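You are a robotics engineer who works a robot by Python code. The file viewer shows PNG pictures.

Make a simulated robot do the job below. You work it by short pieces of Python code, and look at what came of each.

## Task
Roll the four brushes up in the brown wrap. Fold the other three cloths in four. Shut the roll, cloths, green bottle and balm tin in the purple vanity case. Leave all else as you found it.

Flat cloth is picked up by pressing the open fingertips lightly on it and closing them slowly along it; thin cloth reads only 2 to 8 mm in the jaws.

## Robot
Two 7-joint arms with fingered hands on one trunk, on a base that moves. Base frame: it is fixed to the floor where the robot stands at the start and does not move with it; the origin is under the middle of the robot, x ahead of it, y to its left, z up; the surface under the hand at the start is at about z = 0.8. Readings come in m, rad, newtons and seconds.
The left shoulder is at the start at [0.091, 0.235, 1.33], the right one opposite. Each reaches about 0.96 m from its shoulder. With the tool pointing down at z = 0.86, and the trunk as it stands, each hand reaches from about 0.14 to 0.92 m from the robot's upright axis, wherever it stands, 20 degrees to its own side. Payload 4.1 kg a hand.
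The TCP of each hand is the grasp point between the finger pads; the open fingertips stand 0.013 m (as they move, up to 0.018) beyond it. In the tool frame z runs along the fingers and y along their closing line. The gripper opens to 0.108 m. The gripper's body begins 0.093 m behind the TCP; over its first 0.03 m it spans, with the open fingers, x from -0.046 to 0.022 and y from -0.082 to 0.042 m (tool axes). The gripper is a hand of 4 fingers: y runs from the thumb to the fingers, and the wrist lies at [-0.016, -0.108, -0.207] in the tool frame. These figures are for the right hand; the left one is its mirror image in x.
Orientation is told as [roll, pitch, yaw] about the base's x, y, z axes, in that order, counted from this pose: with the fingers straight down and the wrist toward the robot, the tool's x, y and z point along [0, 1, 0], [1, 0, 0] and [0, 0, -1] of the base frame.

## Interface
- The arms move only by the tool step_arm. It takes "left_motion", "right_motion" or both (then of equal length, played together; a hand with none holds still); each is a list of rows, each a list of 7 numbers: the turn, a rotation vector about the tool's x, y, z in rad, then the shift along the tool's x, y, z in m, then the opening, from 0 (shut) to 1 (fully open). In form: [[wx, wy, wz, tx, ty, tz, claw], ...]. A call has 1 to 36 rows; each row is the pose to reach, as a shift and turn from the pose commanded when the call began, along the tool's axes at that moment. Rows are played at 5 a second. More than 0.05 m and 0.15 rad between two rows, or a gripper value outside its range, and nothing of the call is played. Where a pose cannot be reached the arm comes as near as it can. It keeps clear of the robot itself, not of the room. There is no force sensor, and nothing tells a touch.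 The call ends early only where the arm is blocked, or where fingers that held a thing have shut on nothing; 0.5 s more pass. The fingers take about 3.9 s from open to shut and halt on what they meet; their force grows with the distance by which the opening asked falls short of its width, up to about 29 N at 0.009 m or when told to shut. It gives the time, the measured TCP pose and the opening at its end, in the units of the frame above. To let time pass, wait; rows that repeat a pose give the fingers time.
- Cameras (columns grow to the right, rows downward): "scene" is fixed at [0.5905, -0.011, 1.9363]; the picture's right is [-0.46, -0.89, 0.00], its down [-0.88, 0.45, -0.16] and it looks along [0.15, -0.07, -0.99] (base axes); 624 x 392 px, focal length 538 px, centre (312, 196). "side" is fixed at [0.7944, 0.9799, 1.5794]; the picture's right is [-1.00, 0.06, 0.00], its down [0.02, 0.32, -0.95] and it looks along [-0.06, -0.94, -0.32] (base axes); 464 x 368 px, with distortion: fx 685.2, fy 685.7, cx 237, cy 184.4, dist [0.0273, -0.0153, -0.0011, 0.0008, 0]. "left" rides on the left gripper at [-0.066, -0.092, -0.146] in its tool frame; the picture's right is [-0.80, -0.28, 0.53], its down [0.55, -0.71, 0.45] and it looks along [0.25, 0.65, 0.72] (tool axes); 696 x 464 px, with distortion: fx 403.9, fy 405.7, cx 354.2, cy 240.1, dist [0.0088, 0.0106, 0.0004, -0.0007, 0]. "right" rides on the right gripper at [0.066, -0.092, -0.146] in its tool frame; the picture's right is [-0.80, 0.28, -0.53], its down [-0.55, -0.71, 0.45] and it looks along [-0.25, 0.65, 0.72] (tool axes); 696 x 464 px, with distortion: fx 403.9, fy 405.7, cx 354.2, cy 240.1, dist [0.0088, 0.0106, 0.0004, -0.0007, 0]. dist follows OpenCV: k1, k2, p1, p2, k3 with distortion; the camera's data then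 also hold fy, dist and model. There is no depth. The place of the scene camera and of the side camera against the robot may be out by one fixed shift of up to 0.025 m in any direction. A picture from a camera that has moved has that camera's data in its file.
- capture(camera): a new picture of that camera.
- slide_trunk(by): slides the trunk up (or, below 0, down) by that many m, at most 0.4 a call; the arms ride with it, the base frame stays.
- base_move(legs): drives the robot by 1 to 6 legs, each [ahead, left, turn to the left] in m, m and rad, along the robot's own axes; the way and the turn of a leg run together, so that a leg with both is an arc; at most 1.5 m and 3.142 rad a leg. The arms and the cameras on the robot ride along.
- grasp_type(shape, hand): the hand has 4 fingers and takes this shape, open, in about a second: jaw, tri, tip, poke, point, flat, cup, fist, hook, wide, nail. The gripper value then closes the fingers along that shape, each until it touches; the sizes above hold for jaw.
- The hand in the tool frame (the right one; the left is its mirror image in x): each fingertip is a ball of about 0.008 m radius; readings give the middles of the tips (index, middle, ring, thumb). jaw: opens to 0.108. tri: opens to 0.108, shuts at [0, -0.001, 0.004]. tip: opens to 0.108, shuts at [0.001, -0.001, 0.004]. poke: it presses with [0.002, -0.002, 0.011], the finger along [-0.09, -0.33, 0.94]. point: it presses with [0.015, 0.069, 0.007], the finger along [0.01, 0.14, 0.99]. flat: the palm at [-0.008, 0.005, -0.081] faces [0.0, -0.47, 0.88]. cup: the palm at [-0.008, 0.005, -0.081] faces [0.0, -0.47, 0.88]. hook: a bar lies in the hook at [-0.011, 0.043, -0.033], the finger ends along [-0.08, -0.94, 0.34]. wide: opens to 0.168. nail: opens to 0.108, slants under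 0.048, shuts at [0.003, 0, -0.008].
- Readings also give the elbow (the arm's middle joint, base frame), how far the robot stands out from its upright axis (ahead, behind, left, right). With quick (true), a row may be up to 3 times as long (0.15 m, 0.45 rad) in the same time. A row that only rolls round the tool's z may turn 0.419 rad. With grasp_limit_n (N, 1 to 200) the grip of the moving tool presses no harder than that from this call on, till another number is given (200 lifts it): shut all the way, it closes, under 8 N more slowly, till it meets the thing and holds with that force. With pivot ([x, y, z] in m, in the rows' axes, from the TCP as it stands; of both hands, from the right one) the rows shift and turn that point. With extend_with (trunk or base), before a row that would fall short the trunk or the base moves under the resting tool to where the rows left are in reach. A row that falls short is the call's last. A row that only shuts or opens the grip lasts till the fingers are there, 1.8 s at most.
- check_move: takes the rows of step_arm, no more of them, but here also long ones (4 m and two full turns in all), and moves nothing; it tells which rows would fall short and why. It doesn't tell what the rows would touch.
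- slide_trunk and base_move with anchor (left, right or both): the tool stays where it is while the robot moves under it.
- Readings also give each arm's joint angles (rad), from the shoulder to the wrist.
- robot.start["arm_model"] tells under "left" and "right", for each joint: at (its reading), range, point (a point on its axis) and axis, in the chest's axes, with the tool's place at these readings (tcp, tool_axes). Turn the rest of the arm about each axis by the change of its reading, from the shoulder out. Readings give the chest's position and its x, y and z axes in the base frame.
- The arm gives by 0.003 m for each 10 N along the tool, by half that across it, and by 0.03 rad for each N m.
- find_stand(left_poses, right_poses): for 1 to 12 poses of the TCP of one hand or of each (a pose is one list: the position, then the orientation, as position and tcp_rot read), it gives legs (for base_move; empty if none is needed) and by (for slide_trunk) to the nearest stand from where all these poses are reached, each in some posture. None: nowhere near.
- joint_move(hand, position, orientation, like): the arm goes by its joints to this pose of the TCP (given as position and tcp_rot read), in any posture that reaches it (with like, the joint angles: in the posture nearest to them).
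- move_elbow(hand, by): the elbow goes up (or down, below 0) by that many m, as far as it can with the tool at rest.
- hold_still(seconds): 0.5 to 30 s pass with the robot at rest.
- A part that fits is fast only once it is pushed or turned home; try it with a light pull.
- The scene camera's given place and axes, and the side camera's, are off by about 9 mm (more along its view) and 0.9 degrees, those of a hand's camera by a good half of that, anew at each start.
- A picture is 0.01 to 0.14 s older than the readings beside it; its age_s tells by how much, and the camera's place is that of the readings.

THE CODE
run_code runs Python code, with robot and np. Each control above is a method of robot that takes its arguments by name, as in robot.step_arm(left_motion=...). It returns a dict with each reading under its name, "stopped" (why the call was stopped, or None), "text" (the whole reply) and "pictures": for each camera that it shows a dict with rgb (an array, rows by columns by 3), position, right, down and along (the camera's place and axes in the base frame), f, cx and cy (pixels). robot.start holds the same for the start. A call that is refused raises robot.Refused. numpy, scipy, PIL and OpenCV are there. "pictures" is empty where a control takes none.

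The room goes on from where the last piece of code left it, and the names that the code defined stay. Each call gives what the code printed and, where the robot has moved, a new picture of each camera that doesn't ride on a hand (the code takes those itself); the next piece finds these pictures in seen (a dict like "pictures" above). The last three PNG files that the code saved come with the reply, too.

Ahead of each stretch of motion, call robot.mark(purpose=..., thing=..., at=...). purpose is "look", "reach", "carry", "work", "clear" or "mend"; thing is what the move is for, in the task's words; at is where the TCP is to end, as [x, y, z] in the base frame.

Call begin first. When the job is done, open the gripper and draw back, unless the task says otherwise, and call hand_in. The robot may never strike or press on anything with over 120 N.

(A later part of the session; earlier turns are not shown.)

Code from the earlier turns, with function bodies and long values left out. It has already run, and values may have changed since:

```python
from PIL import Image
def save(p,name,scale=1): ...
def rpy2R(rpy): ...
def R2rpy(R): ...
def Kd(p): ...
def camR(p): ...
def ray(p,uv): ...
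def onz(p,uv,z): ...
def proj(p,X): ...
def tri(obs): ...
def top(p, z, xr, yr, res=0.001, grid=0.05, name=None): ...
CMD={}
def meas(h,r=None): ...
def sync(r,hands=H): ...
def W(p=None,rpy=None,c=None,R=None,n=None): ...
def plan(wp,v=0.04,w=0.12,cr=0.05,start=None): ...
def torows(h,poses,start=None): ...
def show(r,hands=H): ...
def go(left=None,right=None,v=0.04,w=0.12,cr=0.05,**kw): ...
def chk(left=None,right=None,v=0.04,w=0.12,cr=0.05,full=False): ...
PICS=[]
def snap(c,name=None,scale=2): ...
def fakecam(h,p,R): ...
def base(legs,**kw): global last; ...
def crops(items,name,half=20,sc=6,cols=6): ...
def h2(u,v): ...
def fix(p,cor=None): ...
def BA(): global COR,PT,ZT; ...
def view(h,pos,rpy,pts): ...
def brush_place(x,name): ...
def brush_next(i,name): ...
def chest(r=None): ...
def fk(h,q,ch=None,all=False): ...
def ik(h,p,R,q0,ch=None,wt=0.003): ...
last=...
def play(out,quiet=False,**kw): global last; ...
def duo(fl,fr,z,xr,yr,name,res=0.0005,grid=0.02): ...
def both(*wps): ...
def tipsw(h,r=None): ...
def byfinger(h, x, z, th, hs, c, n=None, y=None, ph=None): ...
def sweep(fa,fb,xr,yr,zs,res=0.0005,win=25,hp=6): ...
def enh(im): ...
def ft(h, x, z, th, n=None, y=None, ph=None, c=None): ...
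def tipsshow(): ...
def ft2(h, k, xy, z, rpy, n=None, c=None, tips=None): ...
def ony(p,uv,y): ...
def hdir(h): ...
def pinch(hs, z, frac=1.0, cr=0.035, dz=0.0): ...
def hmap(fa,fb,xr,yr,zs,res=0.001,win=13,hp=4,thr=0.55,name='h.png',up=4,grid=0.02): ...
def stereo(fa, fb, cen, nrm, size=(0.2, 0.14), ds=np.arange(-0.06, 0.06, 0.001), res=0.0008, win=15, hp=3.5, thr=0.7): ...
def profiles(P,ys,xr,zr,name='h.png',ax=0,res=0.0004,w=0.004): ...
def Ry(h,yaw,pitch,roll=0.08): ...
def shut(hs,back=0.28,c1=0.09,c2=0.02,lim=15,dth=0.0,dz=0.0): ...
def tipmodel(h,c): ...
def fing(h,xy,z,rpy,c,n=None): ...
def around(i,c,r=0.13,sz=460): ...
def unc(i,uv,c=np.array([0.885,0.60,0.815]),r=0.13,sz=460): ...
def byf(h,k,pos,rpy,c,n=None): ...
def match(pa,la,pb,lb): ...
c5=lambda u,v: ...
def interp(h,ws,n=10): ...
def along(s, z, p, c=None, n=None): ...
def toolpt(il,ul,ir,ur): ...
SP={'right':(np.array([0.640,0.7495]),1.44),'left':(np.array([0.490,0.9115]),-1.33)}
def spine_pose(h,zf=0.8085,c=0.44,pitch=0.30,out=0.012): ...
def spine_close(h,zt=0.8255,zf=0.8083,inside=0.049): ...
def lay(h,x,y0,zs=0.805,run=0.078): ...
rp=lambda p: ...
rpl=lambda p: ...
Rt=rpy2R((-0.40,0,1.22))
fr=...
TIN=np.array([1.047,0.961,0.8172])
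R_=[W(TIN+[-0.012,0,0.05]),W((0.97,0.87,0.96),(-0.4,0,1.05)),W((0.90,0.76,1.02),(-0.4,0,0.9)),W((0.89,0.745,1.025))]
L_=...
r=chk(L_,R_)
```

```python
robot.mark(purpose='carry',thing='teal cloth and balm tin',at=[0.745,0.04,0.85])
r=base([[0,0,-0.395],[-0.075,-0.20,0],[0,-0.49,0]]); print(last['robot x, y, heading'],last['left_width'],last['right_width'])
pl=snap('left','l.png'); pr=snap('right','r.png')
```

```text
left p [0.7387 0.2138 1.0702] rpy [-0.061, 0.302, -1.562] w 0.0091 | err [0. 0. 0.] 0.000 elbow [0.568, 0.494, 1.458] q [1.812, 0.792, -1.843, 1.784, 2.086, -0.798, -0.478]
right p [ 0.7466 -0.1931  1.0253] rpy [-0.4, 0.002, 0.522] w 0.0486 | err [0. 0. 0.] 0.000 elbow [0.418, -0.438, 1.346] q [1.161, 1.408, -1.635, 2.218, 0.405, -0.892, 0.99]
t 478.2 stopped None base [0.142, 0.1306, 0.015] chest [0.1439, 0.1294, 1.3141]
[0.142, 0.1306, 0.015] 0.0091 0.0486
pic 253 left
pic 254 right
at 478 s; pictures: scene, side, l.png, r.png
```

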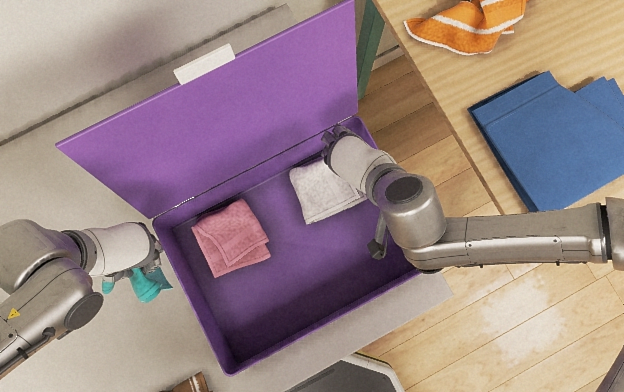

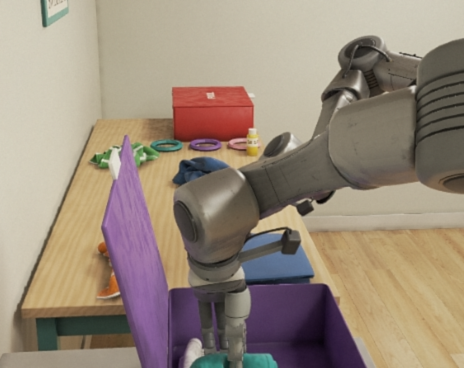

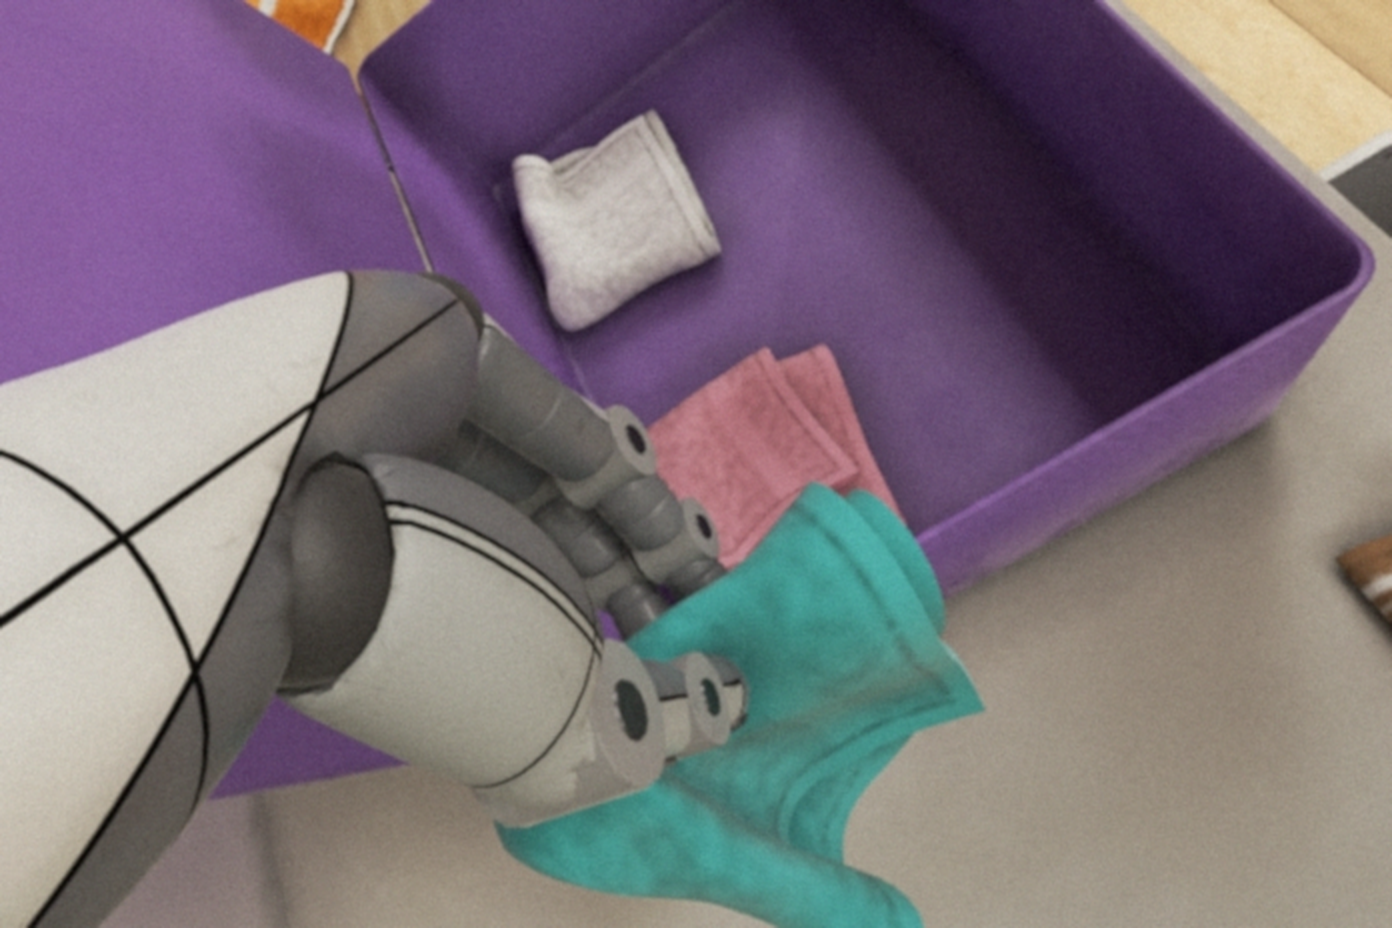

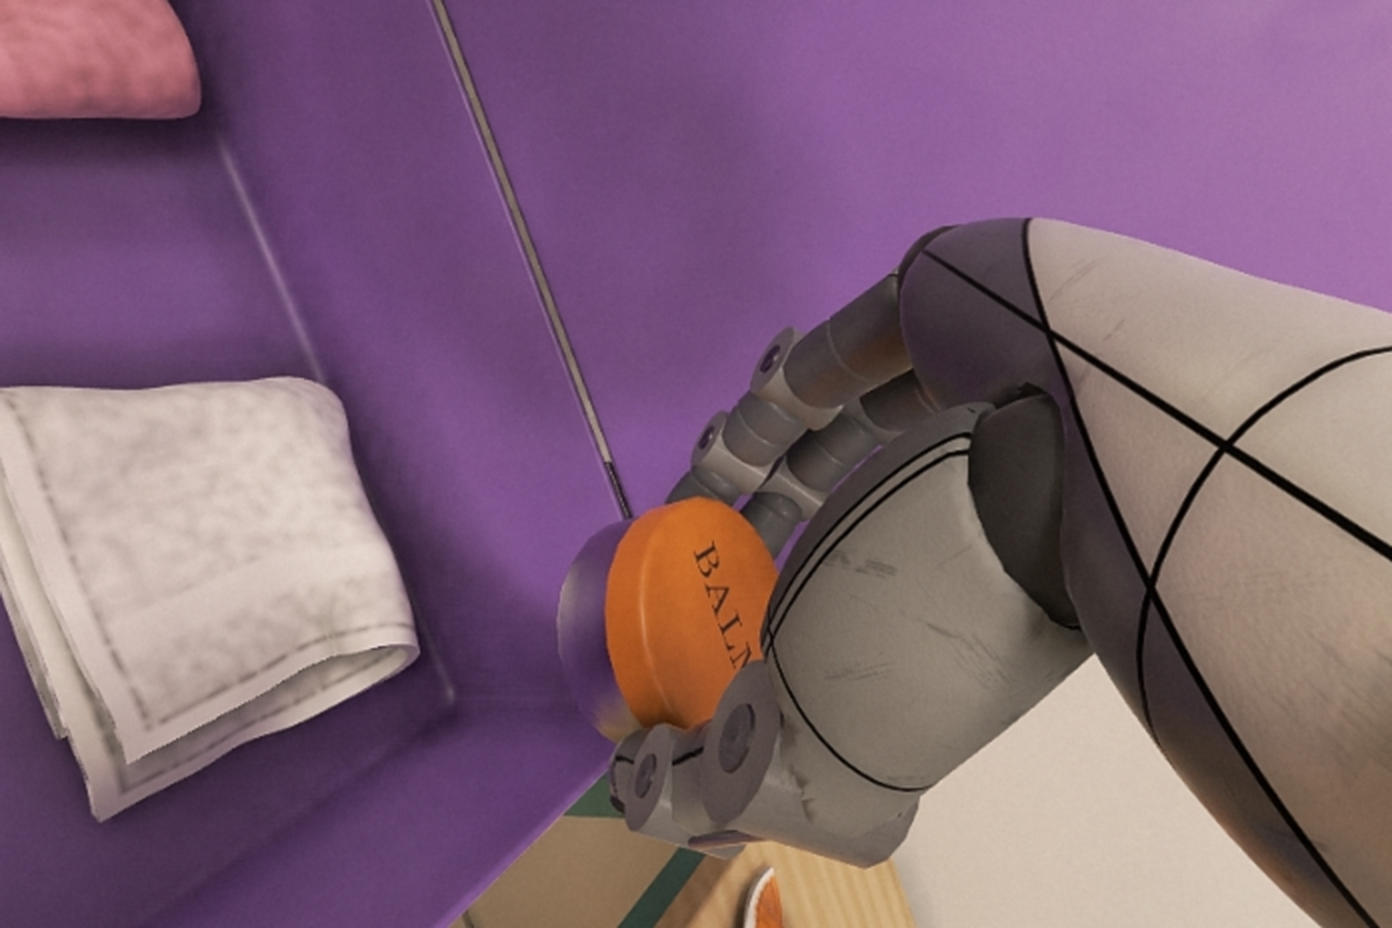

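```python
L_=[W((0.745,0.15,1.075),rpl(0.32)),W((0.750,0.108,1.05),rpl(0.38)),W((0.750,0.112,0.965),rpl(0.45))]
L2=[W((0.750,0.104,0.940),rpl(0.5)),W((0.750,0.074,0.903),rpl(0.54)),W((0.750,0.049,0.871),rpl(0.55)),W((0.750,0.042,0.854),rpl(0.55)),W((0.75,0.02,0.865),rpl(0.45))]
R_=[W((0.73,-0.20,1.03)),W((0.72,-0.21,1.03)),W((0.72,-0.21,1.03))]
r=chk(L_+L2,None)
if 'every row' in r['text']:
    robot.mark(purpose='carry',thing='teal cloth',at=[0.75,0.042,0.854])
    go(left=L_,v=0.025,quiet=True); print(last['left_width'])
    pl=snap('left','l.png'); pr=snap('right','r.png')
```

```text
11 rows: every row is in reach
left fingertips at the last pose, as now bent (base frame): [[0.74, 0.009, 0.857], [0.758, 0.01, 0.855], [0.778, 0.012, 0.859], [0.749, 0.028, 0.867]]
0.0072
pic 255 left
pic 256 right
at 482 s; pictures: scene, side, l.png, r.png
```

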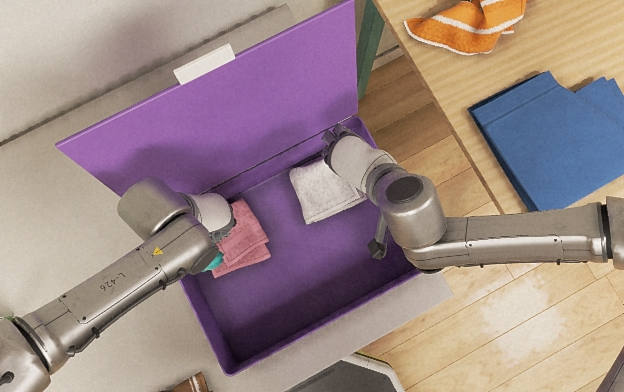

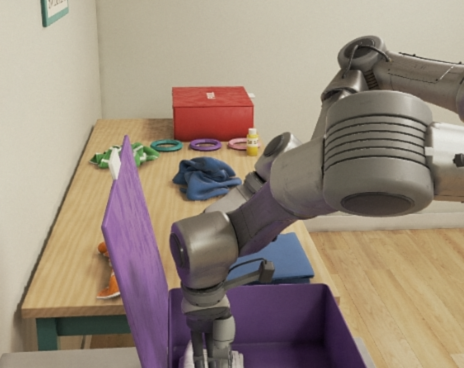

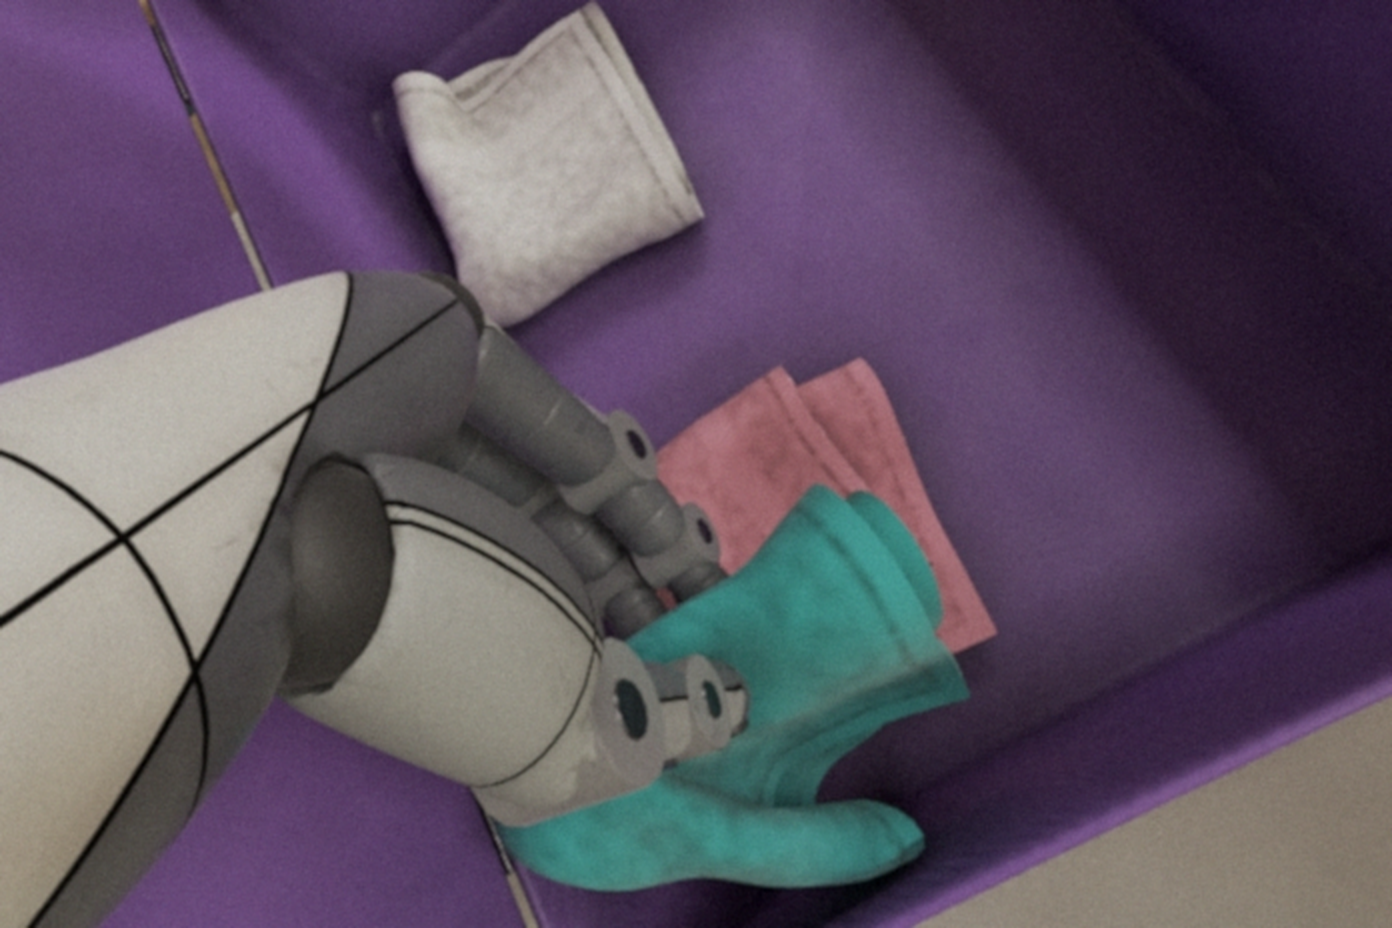

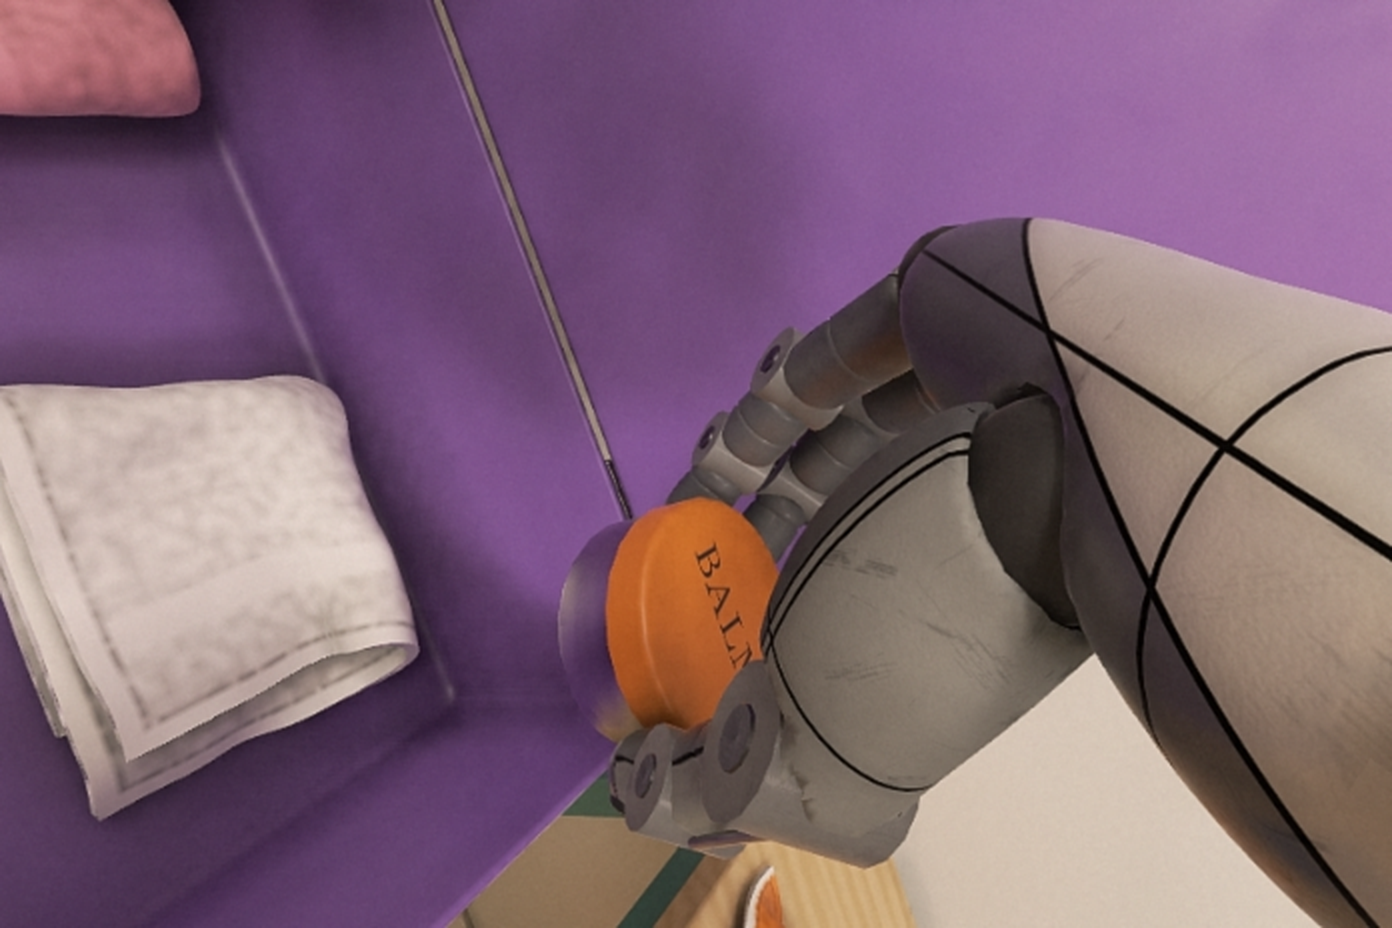

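```python
L2=[W((0.750,0.100,0.940),rpl(0.5)),W((0.750,0.069,0.903),rpl(0.54)),W((0.750,0.044,0.871),rpl(0.55)),W((0.750,0.037,0.854),rpl(0.55))]
go(left=L2,v=0.014,quiet=True); tipsshow(); print(last['left_width'])
pl=snap('left','l.png'); pr=snap('right','r.png')
Image.fromarray(np.asarray(snap('scene')['rgb']).astype(np.uint8)).crop((150,150,350,300)).resize((1200,900),Image.BICUBIC).save('z.png')
```

```text
left [[0.7405, 0.0285, 0.845], [0.7597, 0.0285, 0.8438], [0.7765, 0.0307, 0.8477], [0.7492, 0.0462, 0.8568]] dz 0.0004
right [[0.7725, -0.171, 1.0182], [0.7817, -0.1852, 1.0248], [0.7829, -0.1998, 1.0356], [0.7208, -0.2125, 1.0235]] dz 0.0
0.0061
pic 257 left
pic 258 right
pic 259 scene
at 485 s; pictures: scene, side, l.png, r.png, z.png
```

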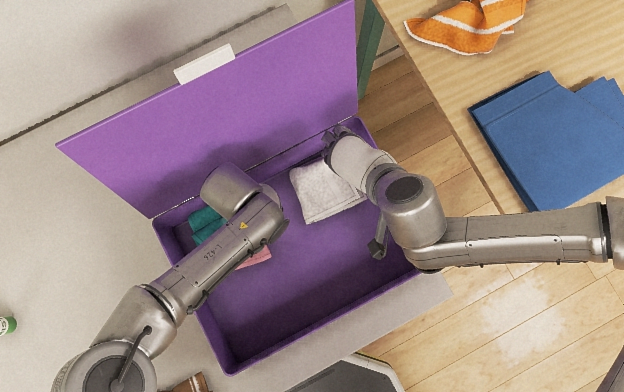

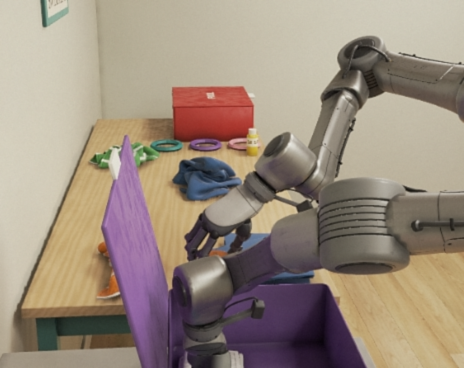

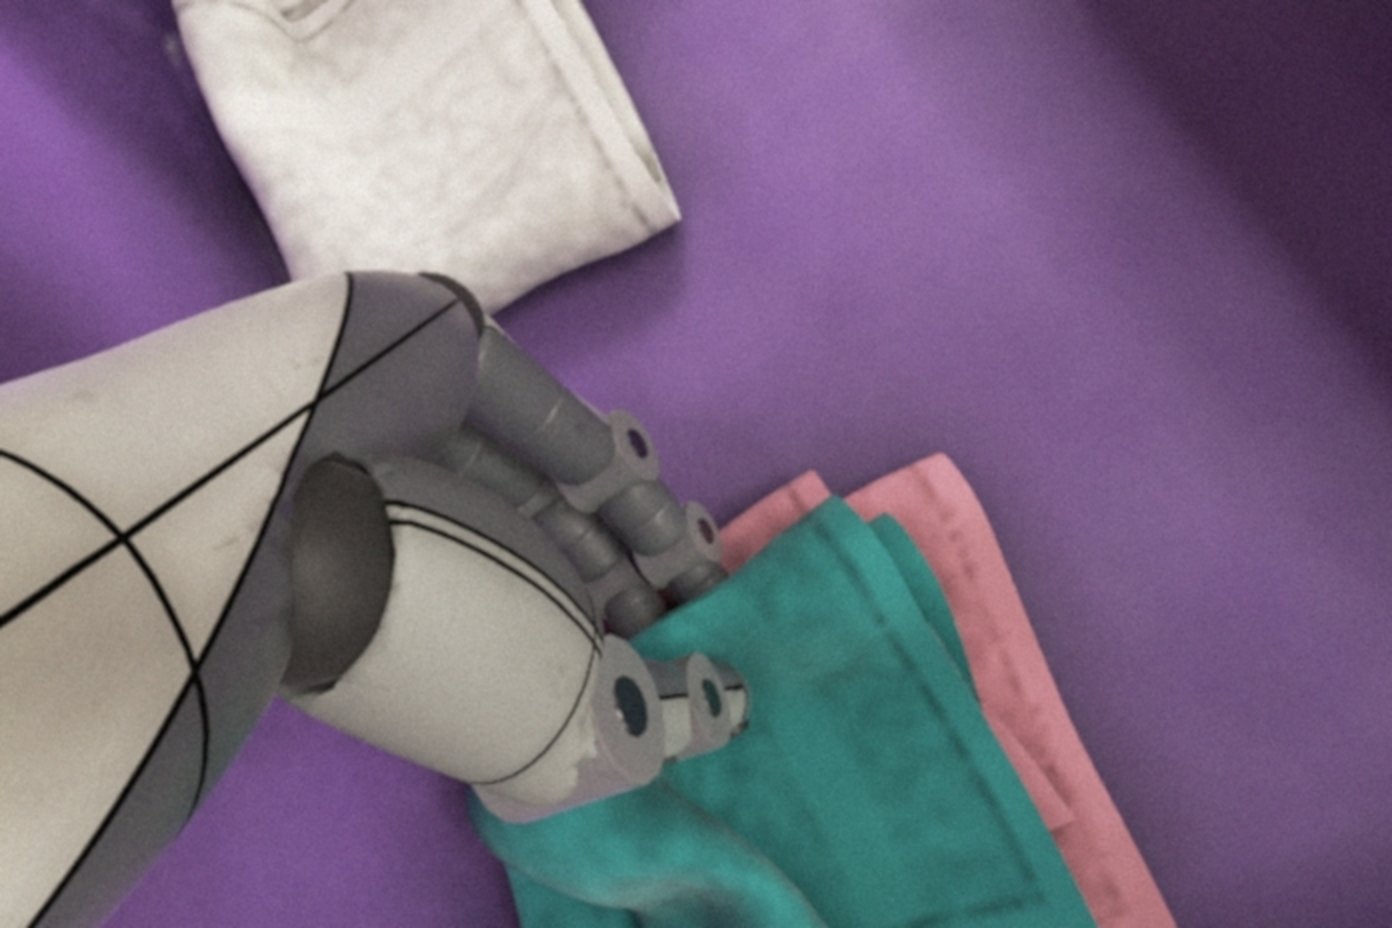

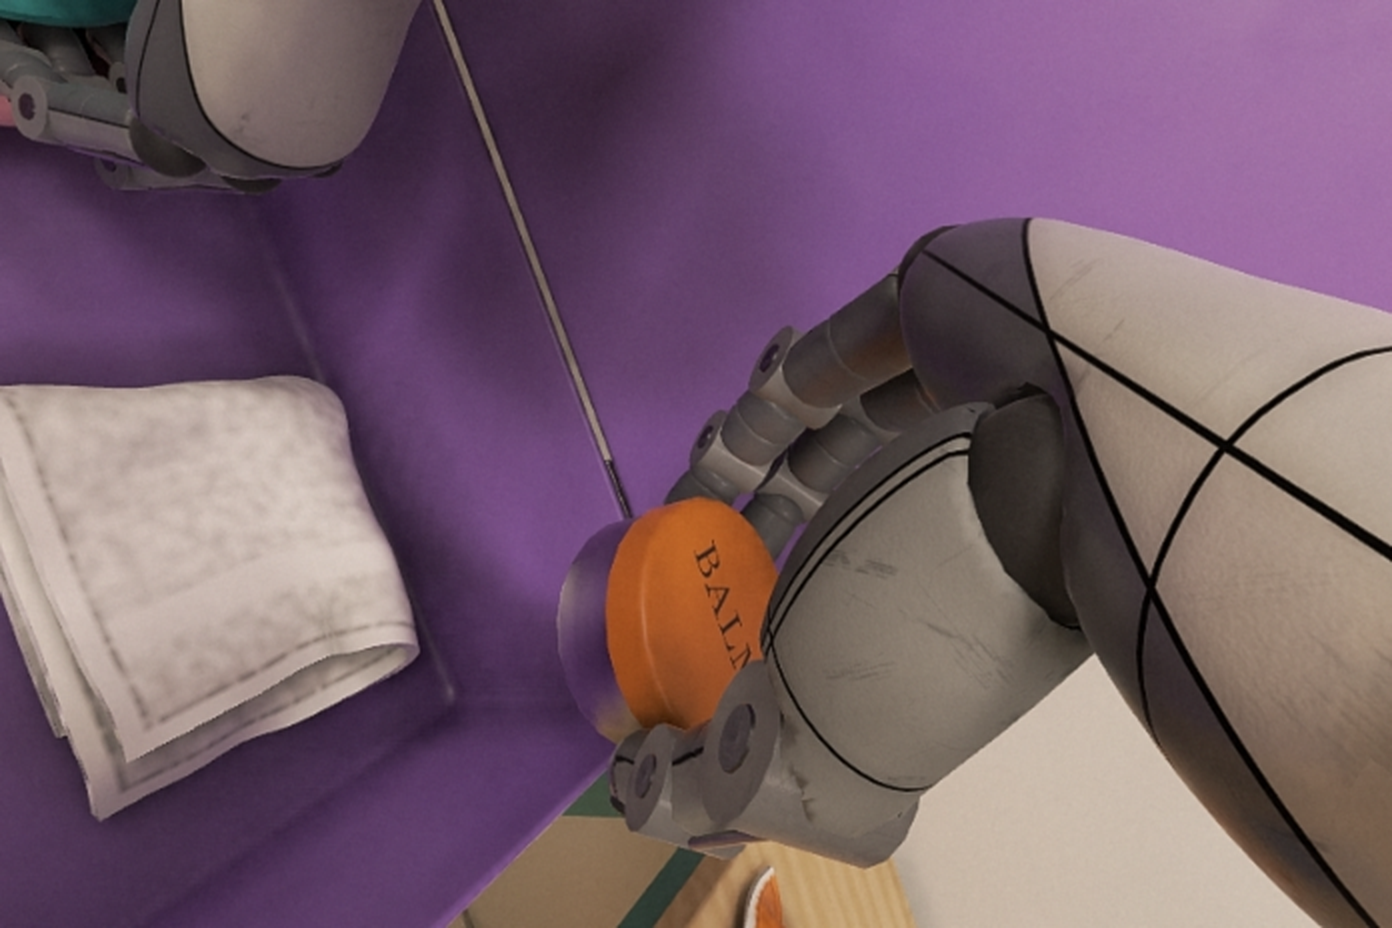

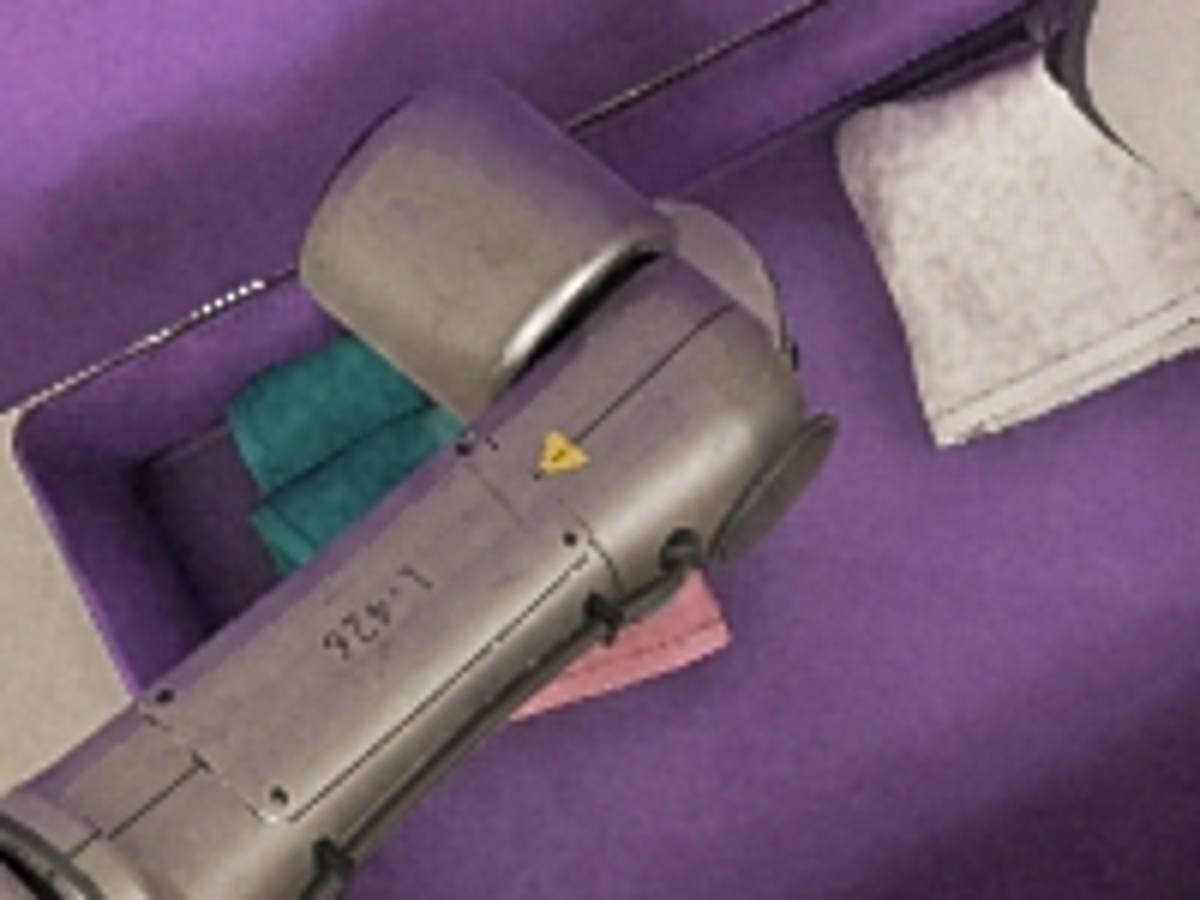

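```python
m=tipsw('left')[1]
L_=[fing('left',m[:2]+[0,-0.014],0.8445,(-0.06,0.52,-1.57),0.20),fing('left',m[:2]+[0,-0.042],0.846,(-0.06,0.45,-1.57),0.40),W((0.748,0.02,0.91),(-0.06,0.3,-1.57),c=0.45),W((0.73,0.08,0.975),(-0.06,0.25,-1.57),c=0.45)]
robot.mark(purpose='clear',thing='teal cloth',at=[0.73,0.08,0.975])
go(left=L_,v=0.02,cr=0.05,quiet=True)
pl=snap('left','l.png')
Image.fromarray(np.asarray(snap('scene')['rgb']).astype(np.uint8)).crop((150,150,350,300)).resize((1200,900),Image.BICUBIC).save('z.png')
```

```text
pic 260 left
pic 261 scene
at 489 s; pictures: scene, side, l.png, z.png
```

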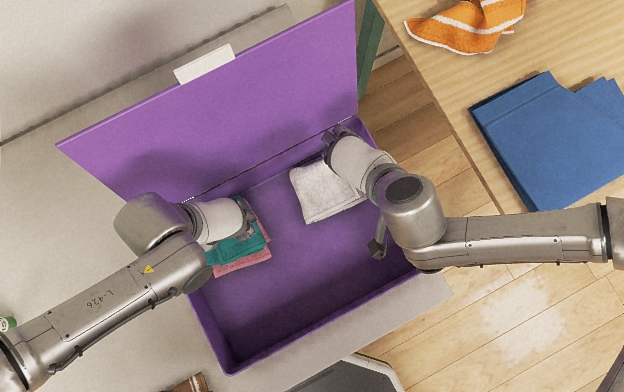

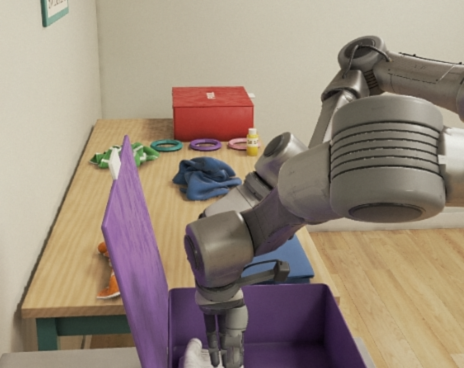

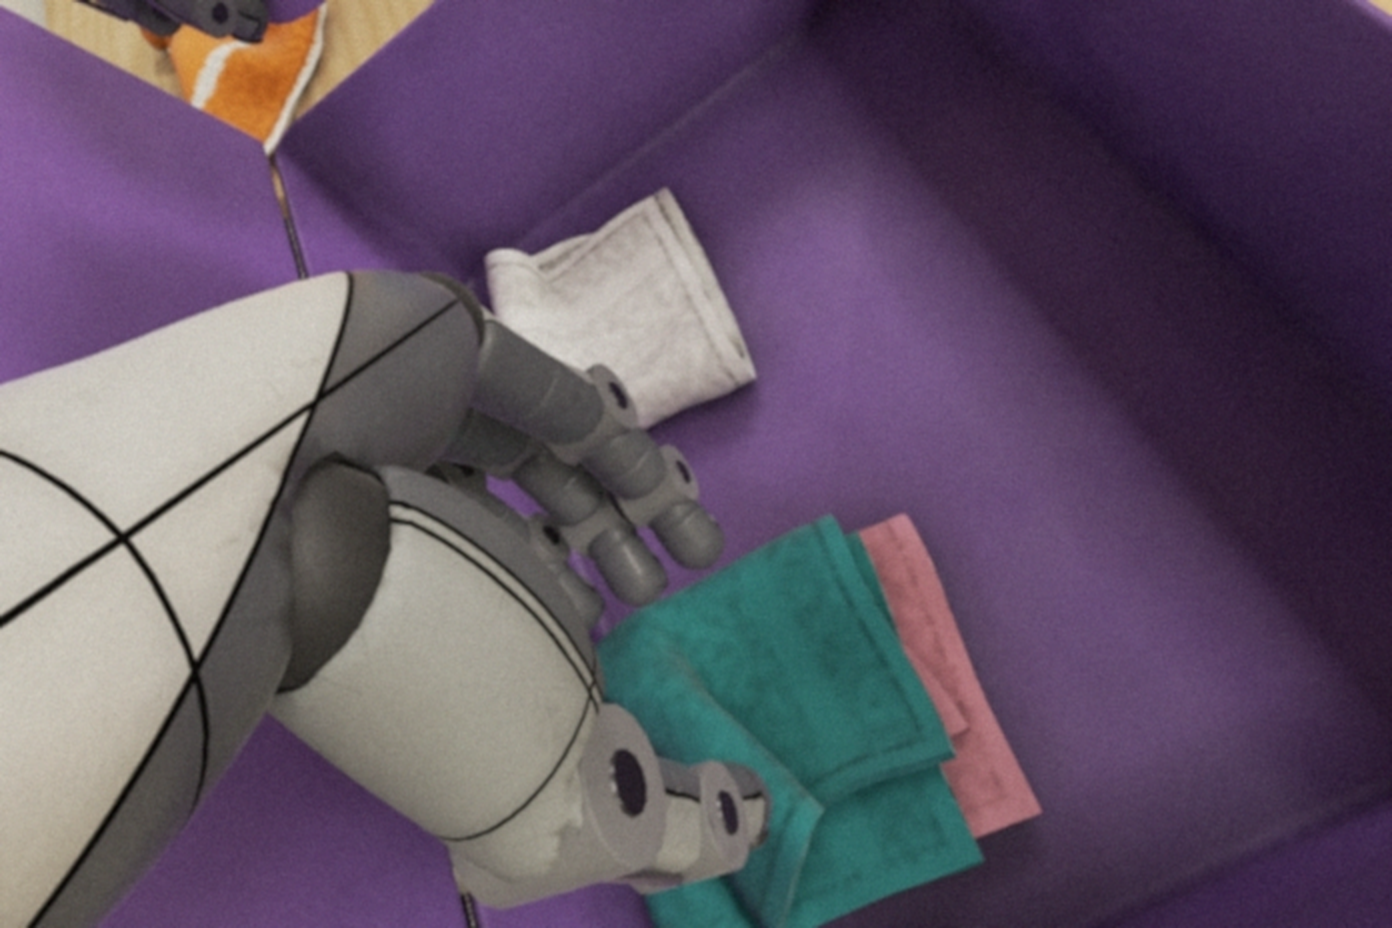

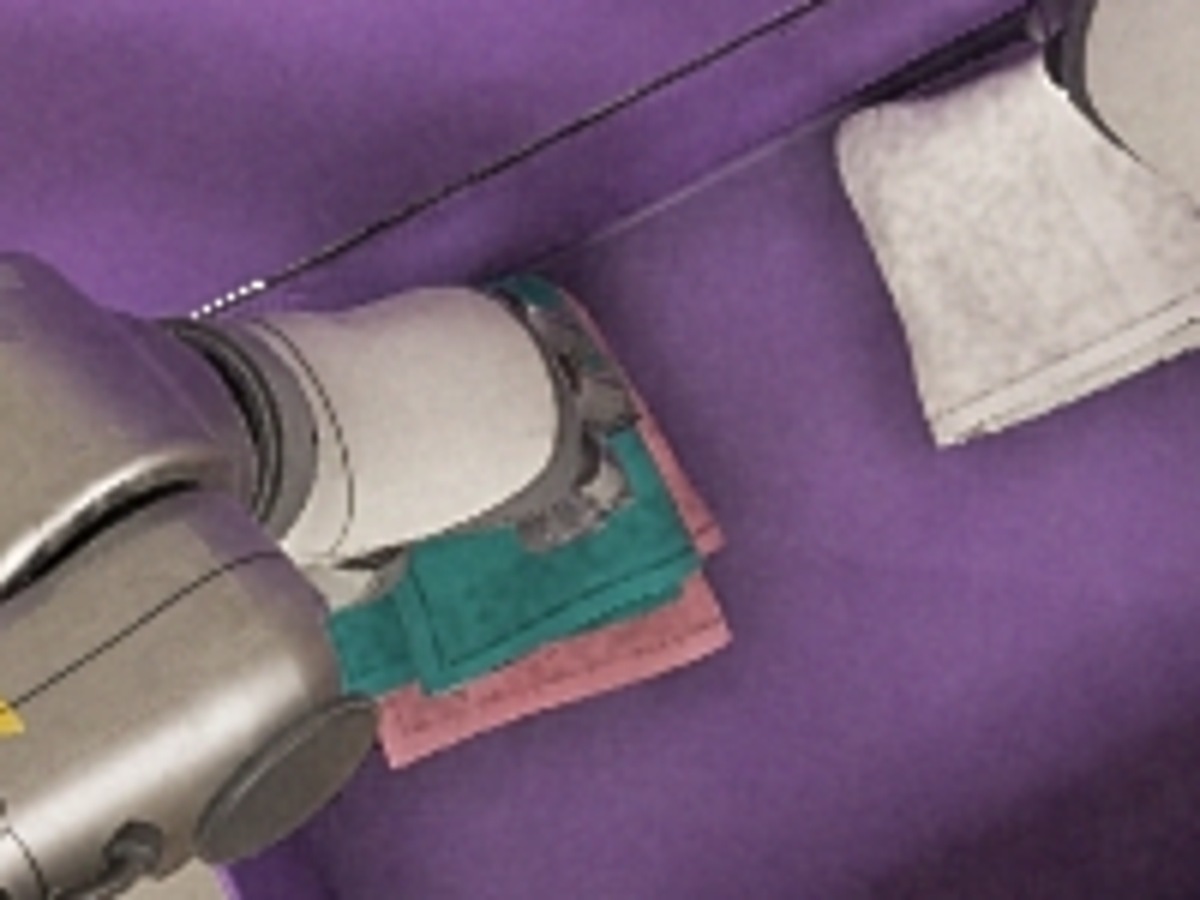

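```python
fl=fix(pl); fa=fix(PICS[257]); fs=fix(PICS[259])
print(tri([(fl,h2(822,803)),(fs,(191.3,236.0))]))
for uv in [(822,803),(775,925),(700,700),(660,655),(953,755),(982,860),(650,905),(832,515)]:
    print(uv,[onz(fl,h2(*uv),z).round(3).tolist() for z in (0.84,0.86,0.88,0.90)])
for uv in [(228,405),(265,495),(250,518),(280,575),(345,335)]:
    print('S',uv,[onz(fs,(149.6+uv[0]/6,149.6+uv[1]/6),z).round(3).tolist() for z in (0.84,0.89)])
for uv in [(640,905),(660,790),(820,920),(520,920)]:
    print('257',uv,[onz(fa,h2(*uv),z).round(3).tolist() for z in (0.85,0.87,0.89)])
Image.fromarray(np.clip(np.asarray(pl['rgb']).astype(float)[240:464,270:540]*1.7,0,255).astype(np.uint8)).resize((1350,1120),Image.BICUBIC).save('z.png')
```

```text
(array([0.75  , 0.1243, 0.9293]), [0.02148675197383871, 0.021486751973838713])
(822, 803) [[0.755, 0.11, 0.84], [0.749, 0.111, 0.86], [0.743, 0.113, 0.88], [0.738, 0.114, 0.9]]
(775, 925) [[0.789, 0.138, 0.84], [0.781, 0.138, 0.86], [0.773, 0.137, 0.88], [0.765, 0.137, 0.9]]
(700, 700) [[0.783, 0.056, 0.84], [0.776, 0.061, 0.86], [0.768, 0.066, 0.88], [0.761, 0.071, 0.9]]
(660, 655) [[0.792, 0.031, 0.84], [0.784, 0.038, 0.86], [0.776, 0.045, 0.88], [0.768, 0.051, 0.9]]
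(953, 755) [[0.705, 0.115, 0.84], [0.702, 0.116, 0.86], [0.7, 0.117, 0.88], [0.698, 0.118, 0.9]]
(982, 860) [[0.713, 0.147, 0.84], [0.71, 0.146, 0.86], [0.707, 0.145, 0.88], [0.704, 0.144, 0.9]]
(650, 905) [[0.833, 0.114, 0.84], [0.822, 0.115, 0.86], [0.811, 0.116, 0.88], [0.8, 0.118, 0.9]]
(832, 515) [[0.701, 0.017, 0.84], [0.699, 0.024, 0.86], [0.697, 0.032, 0.88], [0.695, 0.039, 0.9]]
S (228, 405) [[0.824, 0.139, 0.84], [0.814, 0.131, 0.89]]
S (265, 495) [[0.791, 0.14, 0.84], [0.782, 0.133, 0.89]]
S (250, 518) [[0.786, 0.148, 0.84], [0.777, 0.14, 0.89]]
S (280, 575) [[0.764, 0.147, 0.84], [0.756, 0.139, 0.89]]
S (345, 335) [[0.828, 0.093, 0.84], [0.818, 0.088, 0.89]]
257 (640, 905) [[0.791, 0.079, 0.85], [0.78, 0.075, 0.87], [0.768, 0.07, 0.89]]
257 (660, 790) [[0.774, 0.059, 0.85], [0.764, 0.057, 0.87], [0.755, 0.054, 0.89]]
257 (820, 920) [[0.754, 0.099, 0.85], [0.747, 0.092, 0.87], [0.739, 0.085, 0.89]]
257 (520, 920) [[0.821, 0.07, 0.85], [0.807, 0.067, 0.87], [0.792, 0.063, 0.89]]
at 489 s; pictures: z.png
```

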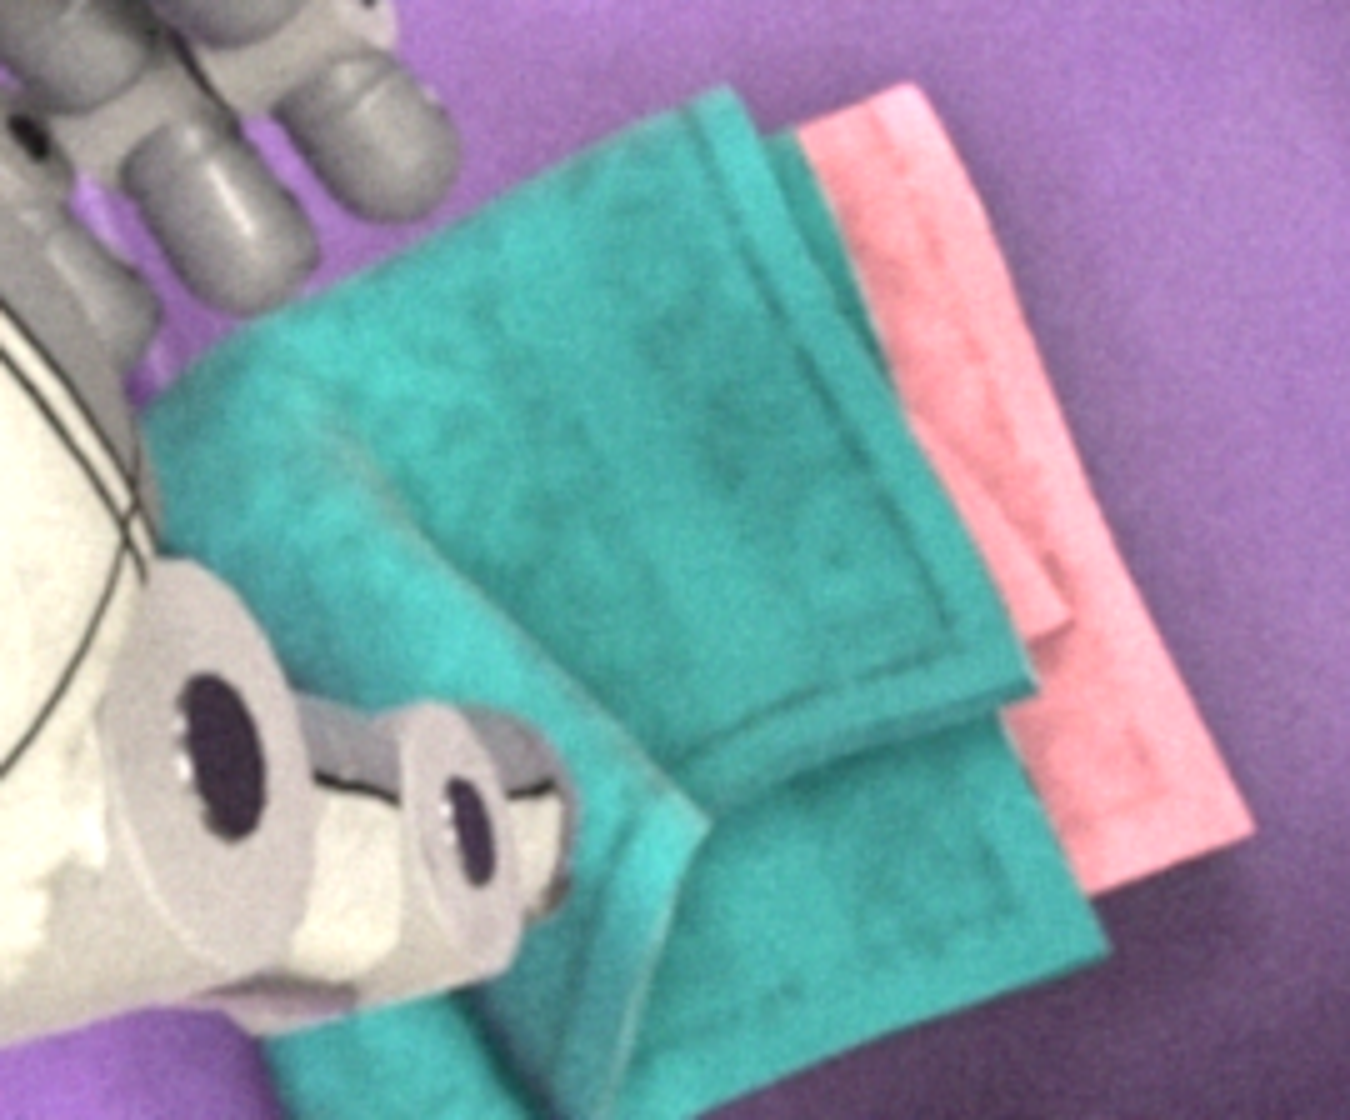

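```python
L_=[W((0.71,0.095,0.965),(-0.06,0.12,-0.8),c=0.25),W((0.70,0.095,0.925),(-0.06,-0.15,0.1),c=0.06)]
r=chk(L_+[W((0.72,0.095,0.87),(-0.06,-0.33,0.15)),W((0.80,0.105,0.875))],None)
if 'every row' in r['text']:
    robot.mark(purpose='mend',thing='teal cloth',at=[0.80,0.105,0.872])
    go(left=L_,v=0.025,w=0.13,cr=0.05,quiet=True)
    pl=snap('left','l.png')
```

```text
20 rows: left hand would fall short: row 8, 9, 10, 11, 12, 13, 14, 15, 16, 17, 18, 19, 20 (row 8: the arm would meet the robot's body; short by 0.003 m and 0.105 rad; another posture of the arm reaches the last pose; with extend_with the robot looks for a place from which the rows are in reach)
left fingertips at the last pose, as now bent (base frame): [[0.832, 0.1, 0.882], [0.83, 0.119, 0.881], [0.826, 0.136, 0.884], [0.77, 0.103, 0.862]]
at 489 s; pictures: scene, side
```

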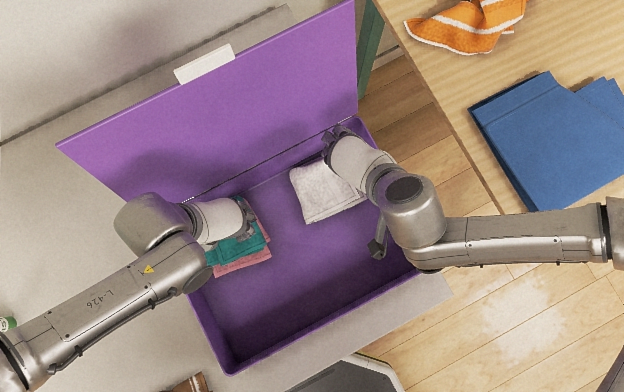

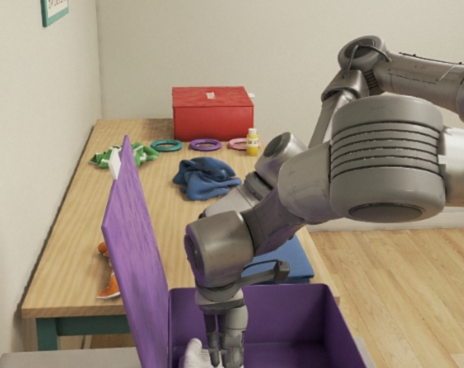

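```python
print(last['left_joint angles'],last['left_elbow'])
import contextlib, io
def ok(L,R):
    with contextlib.redirect_stdout(io.StringIO()): r=chk(L,R)
    return r['text'].split('\n')[0][:170]
for ya,ro,pi in [(-0.8,0.2,-0.1),(-0.5,0.1,-0.2),(-0.3,0.0,-0.25),(-0.3,-0.2,-0.25),(0,-0.3,-0.25),(0,-0.06,0)]:
    print(ya,ro,pi,ok([W((0.705,0.095,0.925),(ro,pi,ya),c=0.06),W((0.72,0.095,0.87)),W((0.80,0.105,0.875))],None))
```

```text
[1.721, 0.45, -1.88, 1.602, 1.981, -0.62, -0.326] [0.606, 0.382, 1.392]
-0.8 0.2 -0.1 every row is in reach
-0.5 0.1 -0.2 every row is in reach
-0.3 0.0 -0.25 every row is in reach
-0.3 -0.2 -0.25 left hand would fall short: row 8, 9, 10, 11, 12, 13, 14, 15, 16, 17 (row 8: the arm would meet the robot's body; short by 0.005 m and 0.122 rad; another posture of the a
0 -0.3 -0.25 left hand would fall short: row 8, 9, 10, 11, 12, 13, 14, 15, 16, 17, 18, 19, 20 (row 8: the arm would meet the robot's body; short by 0.003 m and 0.087 rad; another post
0 -0.06 0 left hand would fall short: row 6, 7, 8, 9, 10, 11, 12, 13, 14, 15, 16, 17, 18, 19, 20 (row 6: the arm would meet the robot's body; short by 0.003 m and 0.105 rad; anothe
at 489 s; pictures: scene, side
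```

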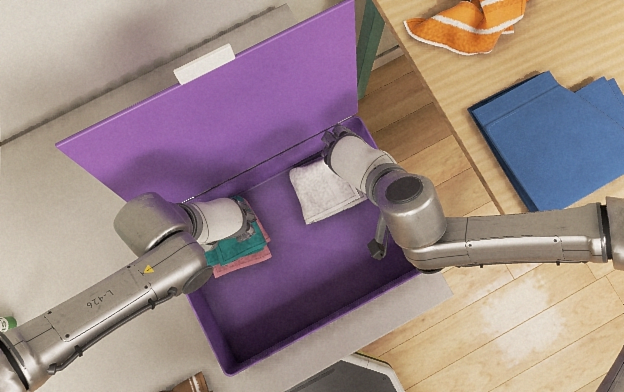

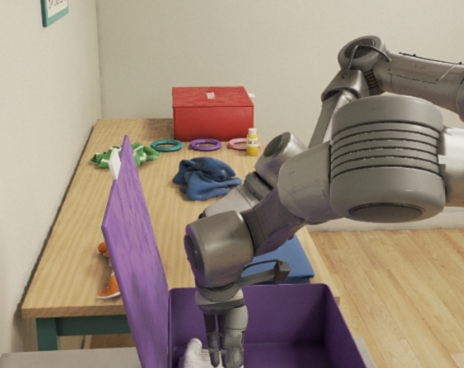

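```python
L_=[W((0.70,0.09,0.915),(0.0,-0.22,-0.35),c=0.06)]
robot.mark(purpose='mend',thing='teal cloth',at=[0.80,0.105,0.872])
go(left=L_,v=0.025,w=0.13,cr=0.05,quiet=True); tipsshow()
pl=snap('left','l.png')
```

```text
left [[0.7059, 0.0787, 0.9132], [0.7141, 0.0961, 0.9142], [0.7197, 0.1123, 0.917], [0.6911, 0.092, 0.9092]] dz 0.0001
right [[0.7725, -0.171, 1.0183], [0.7817, -0.1852, 1.0249], [0.7829, -0.1998, 1.0357], [0.7208, -0.2125, 1.0236]] dz 0.0001
pic 262 left
at 492 s; pictures: scene, side, l.png
```

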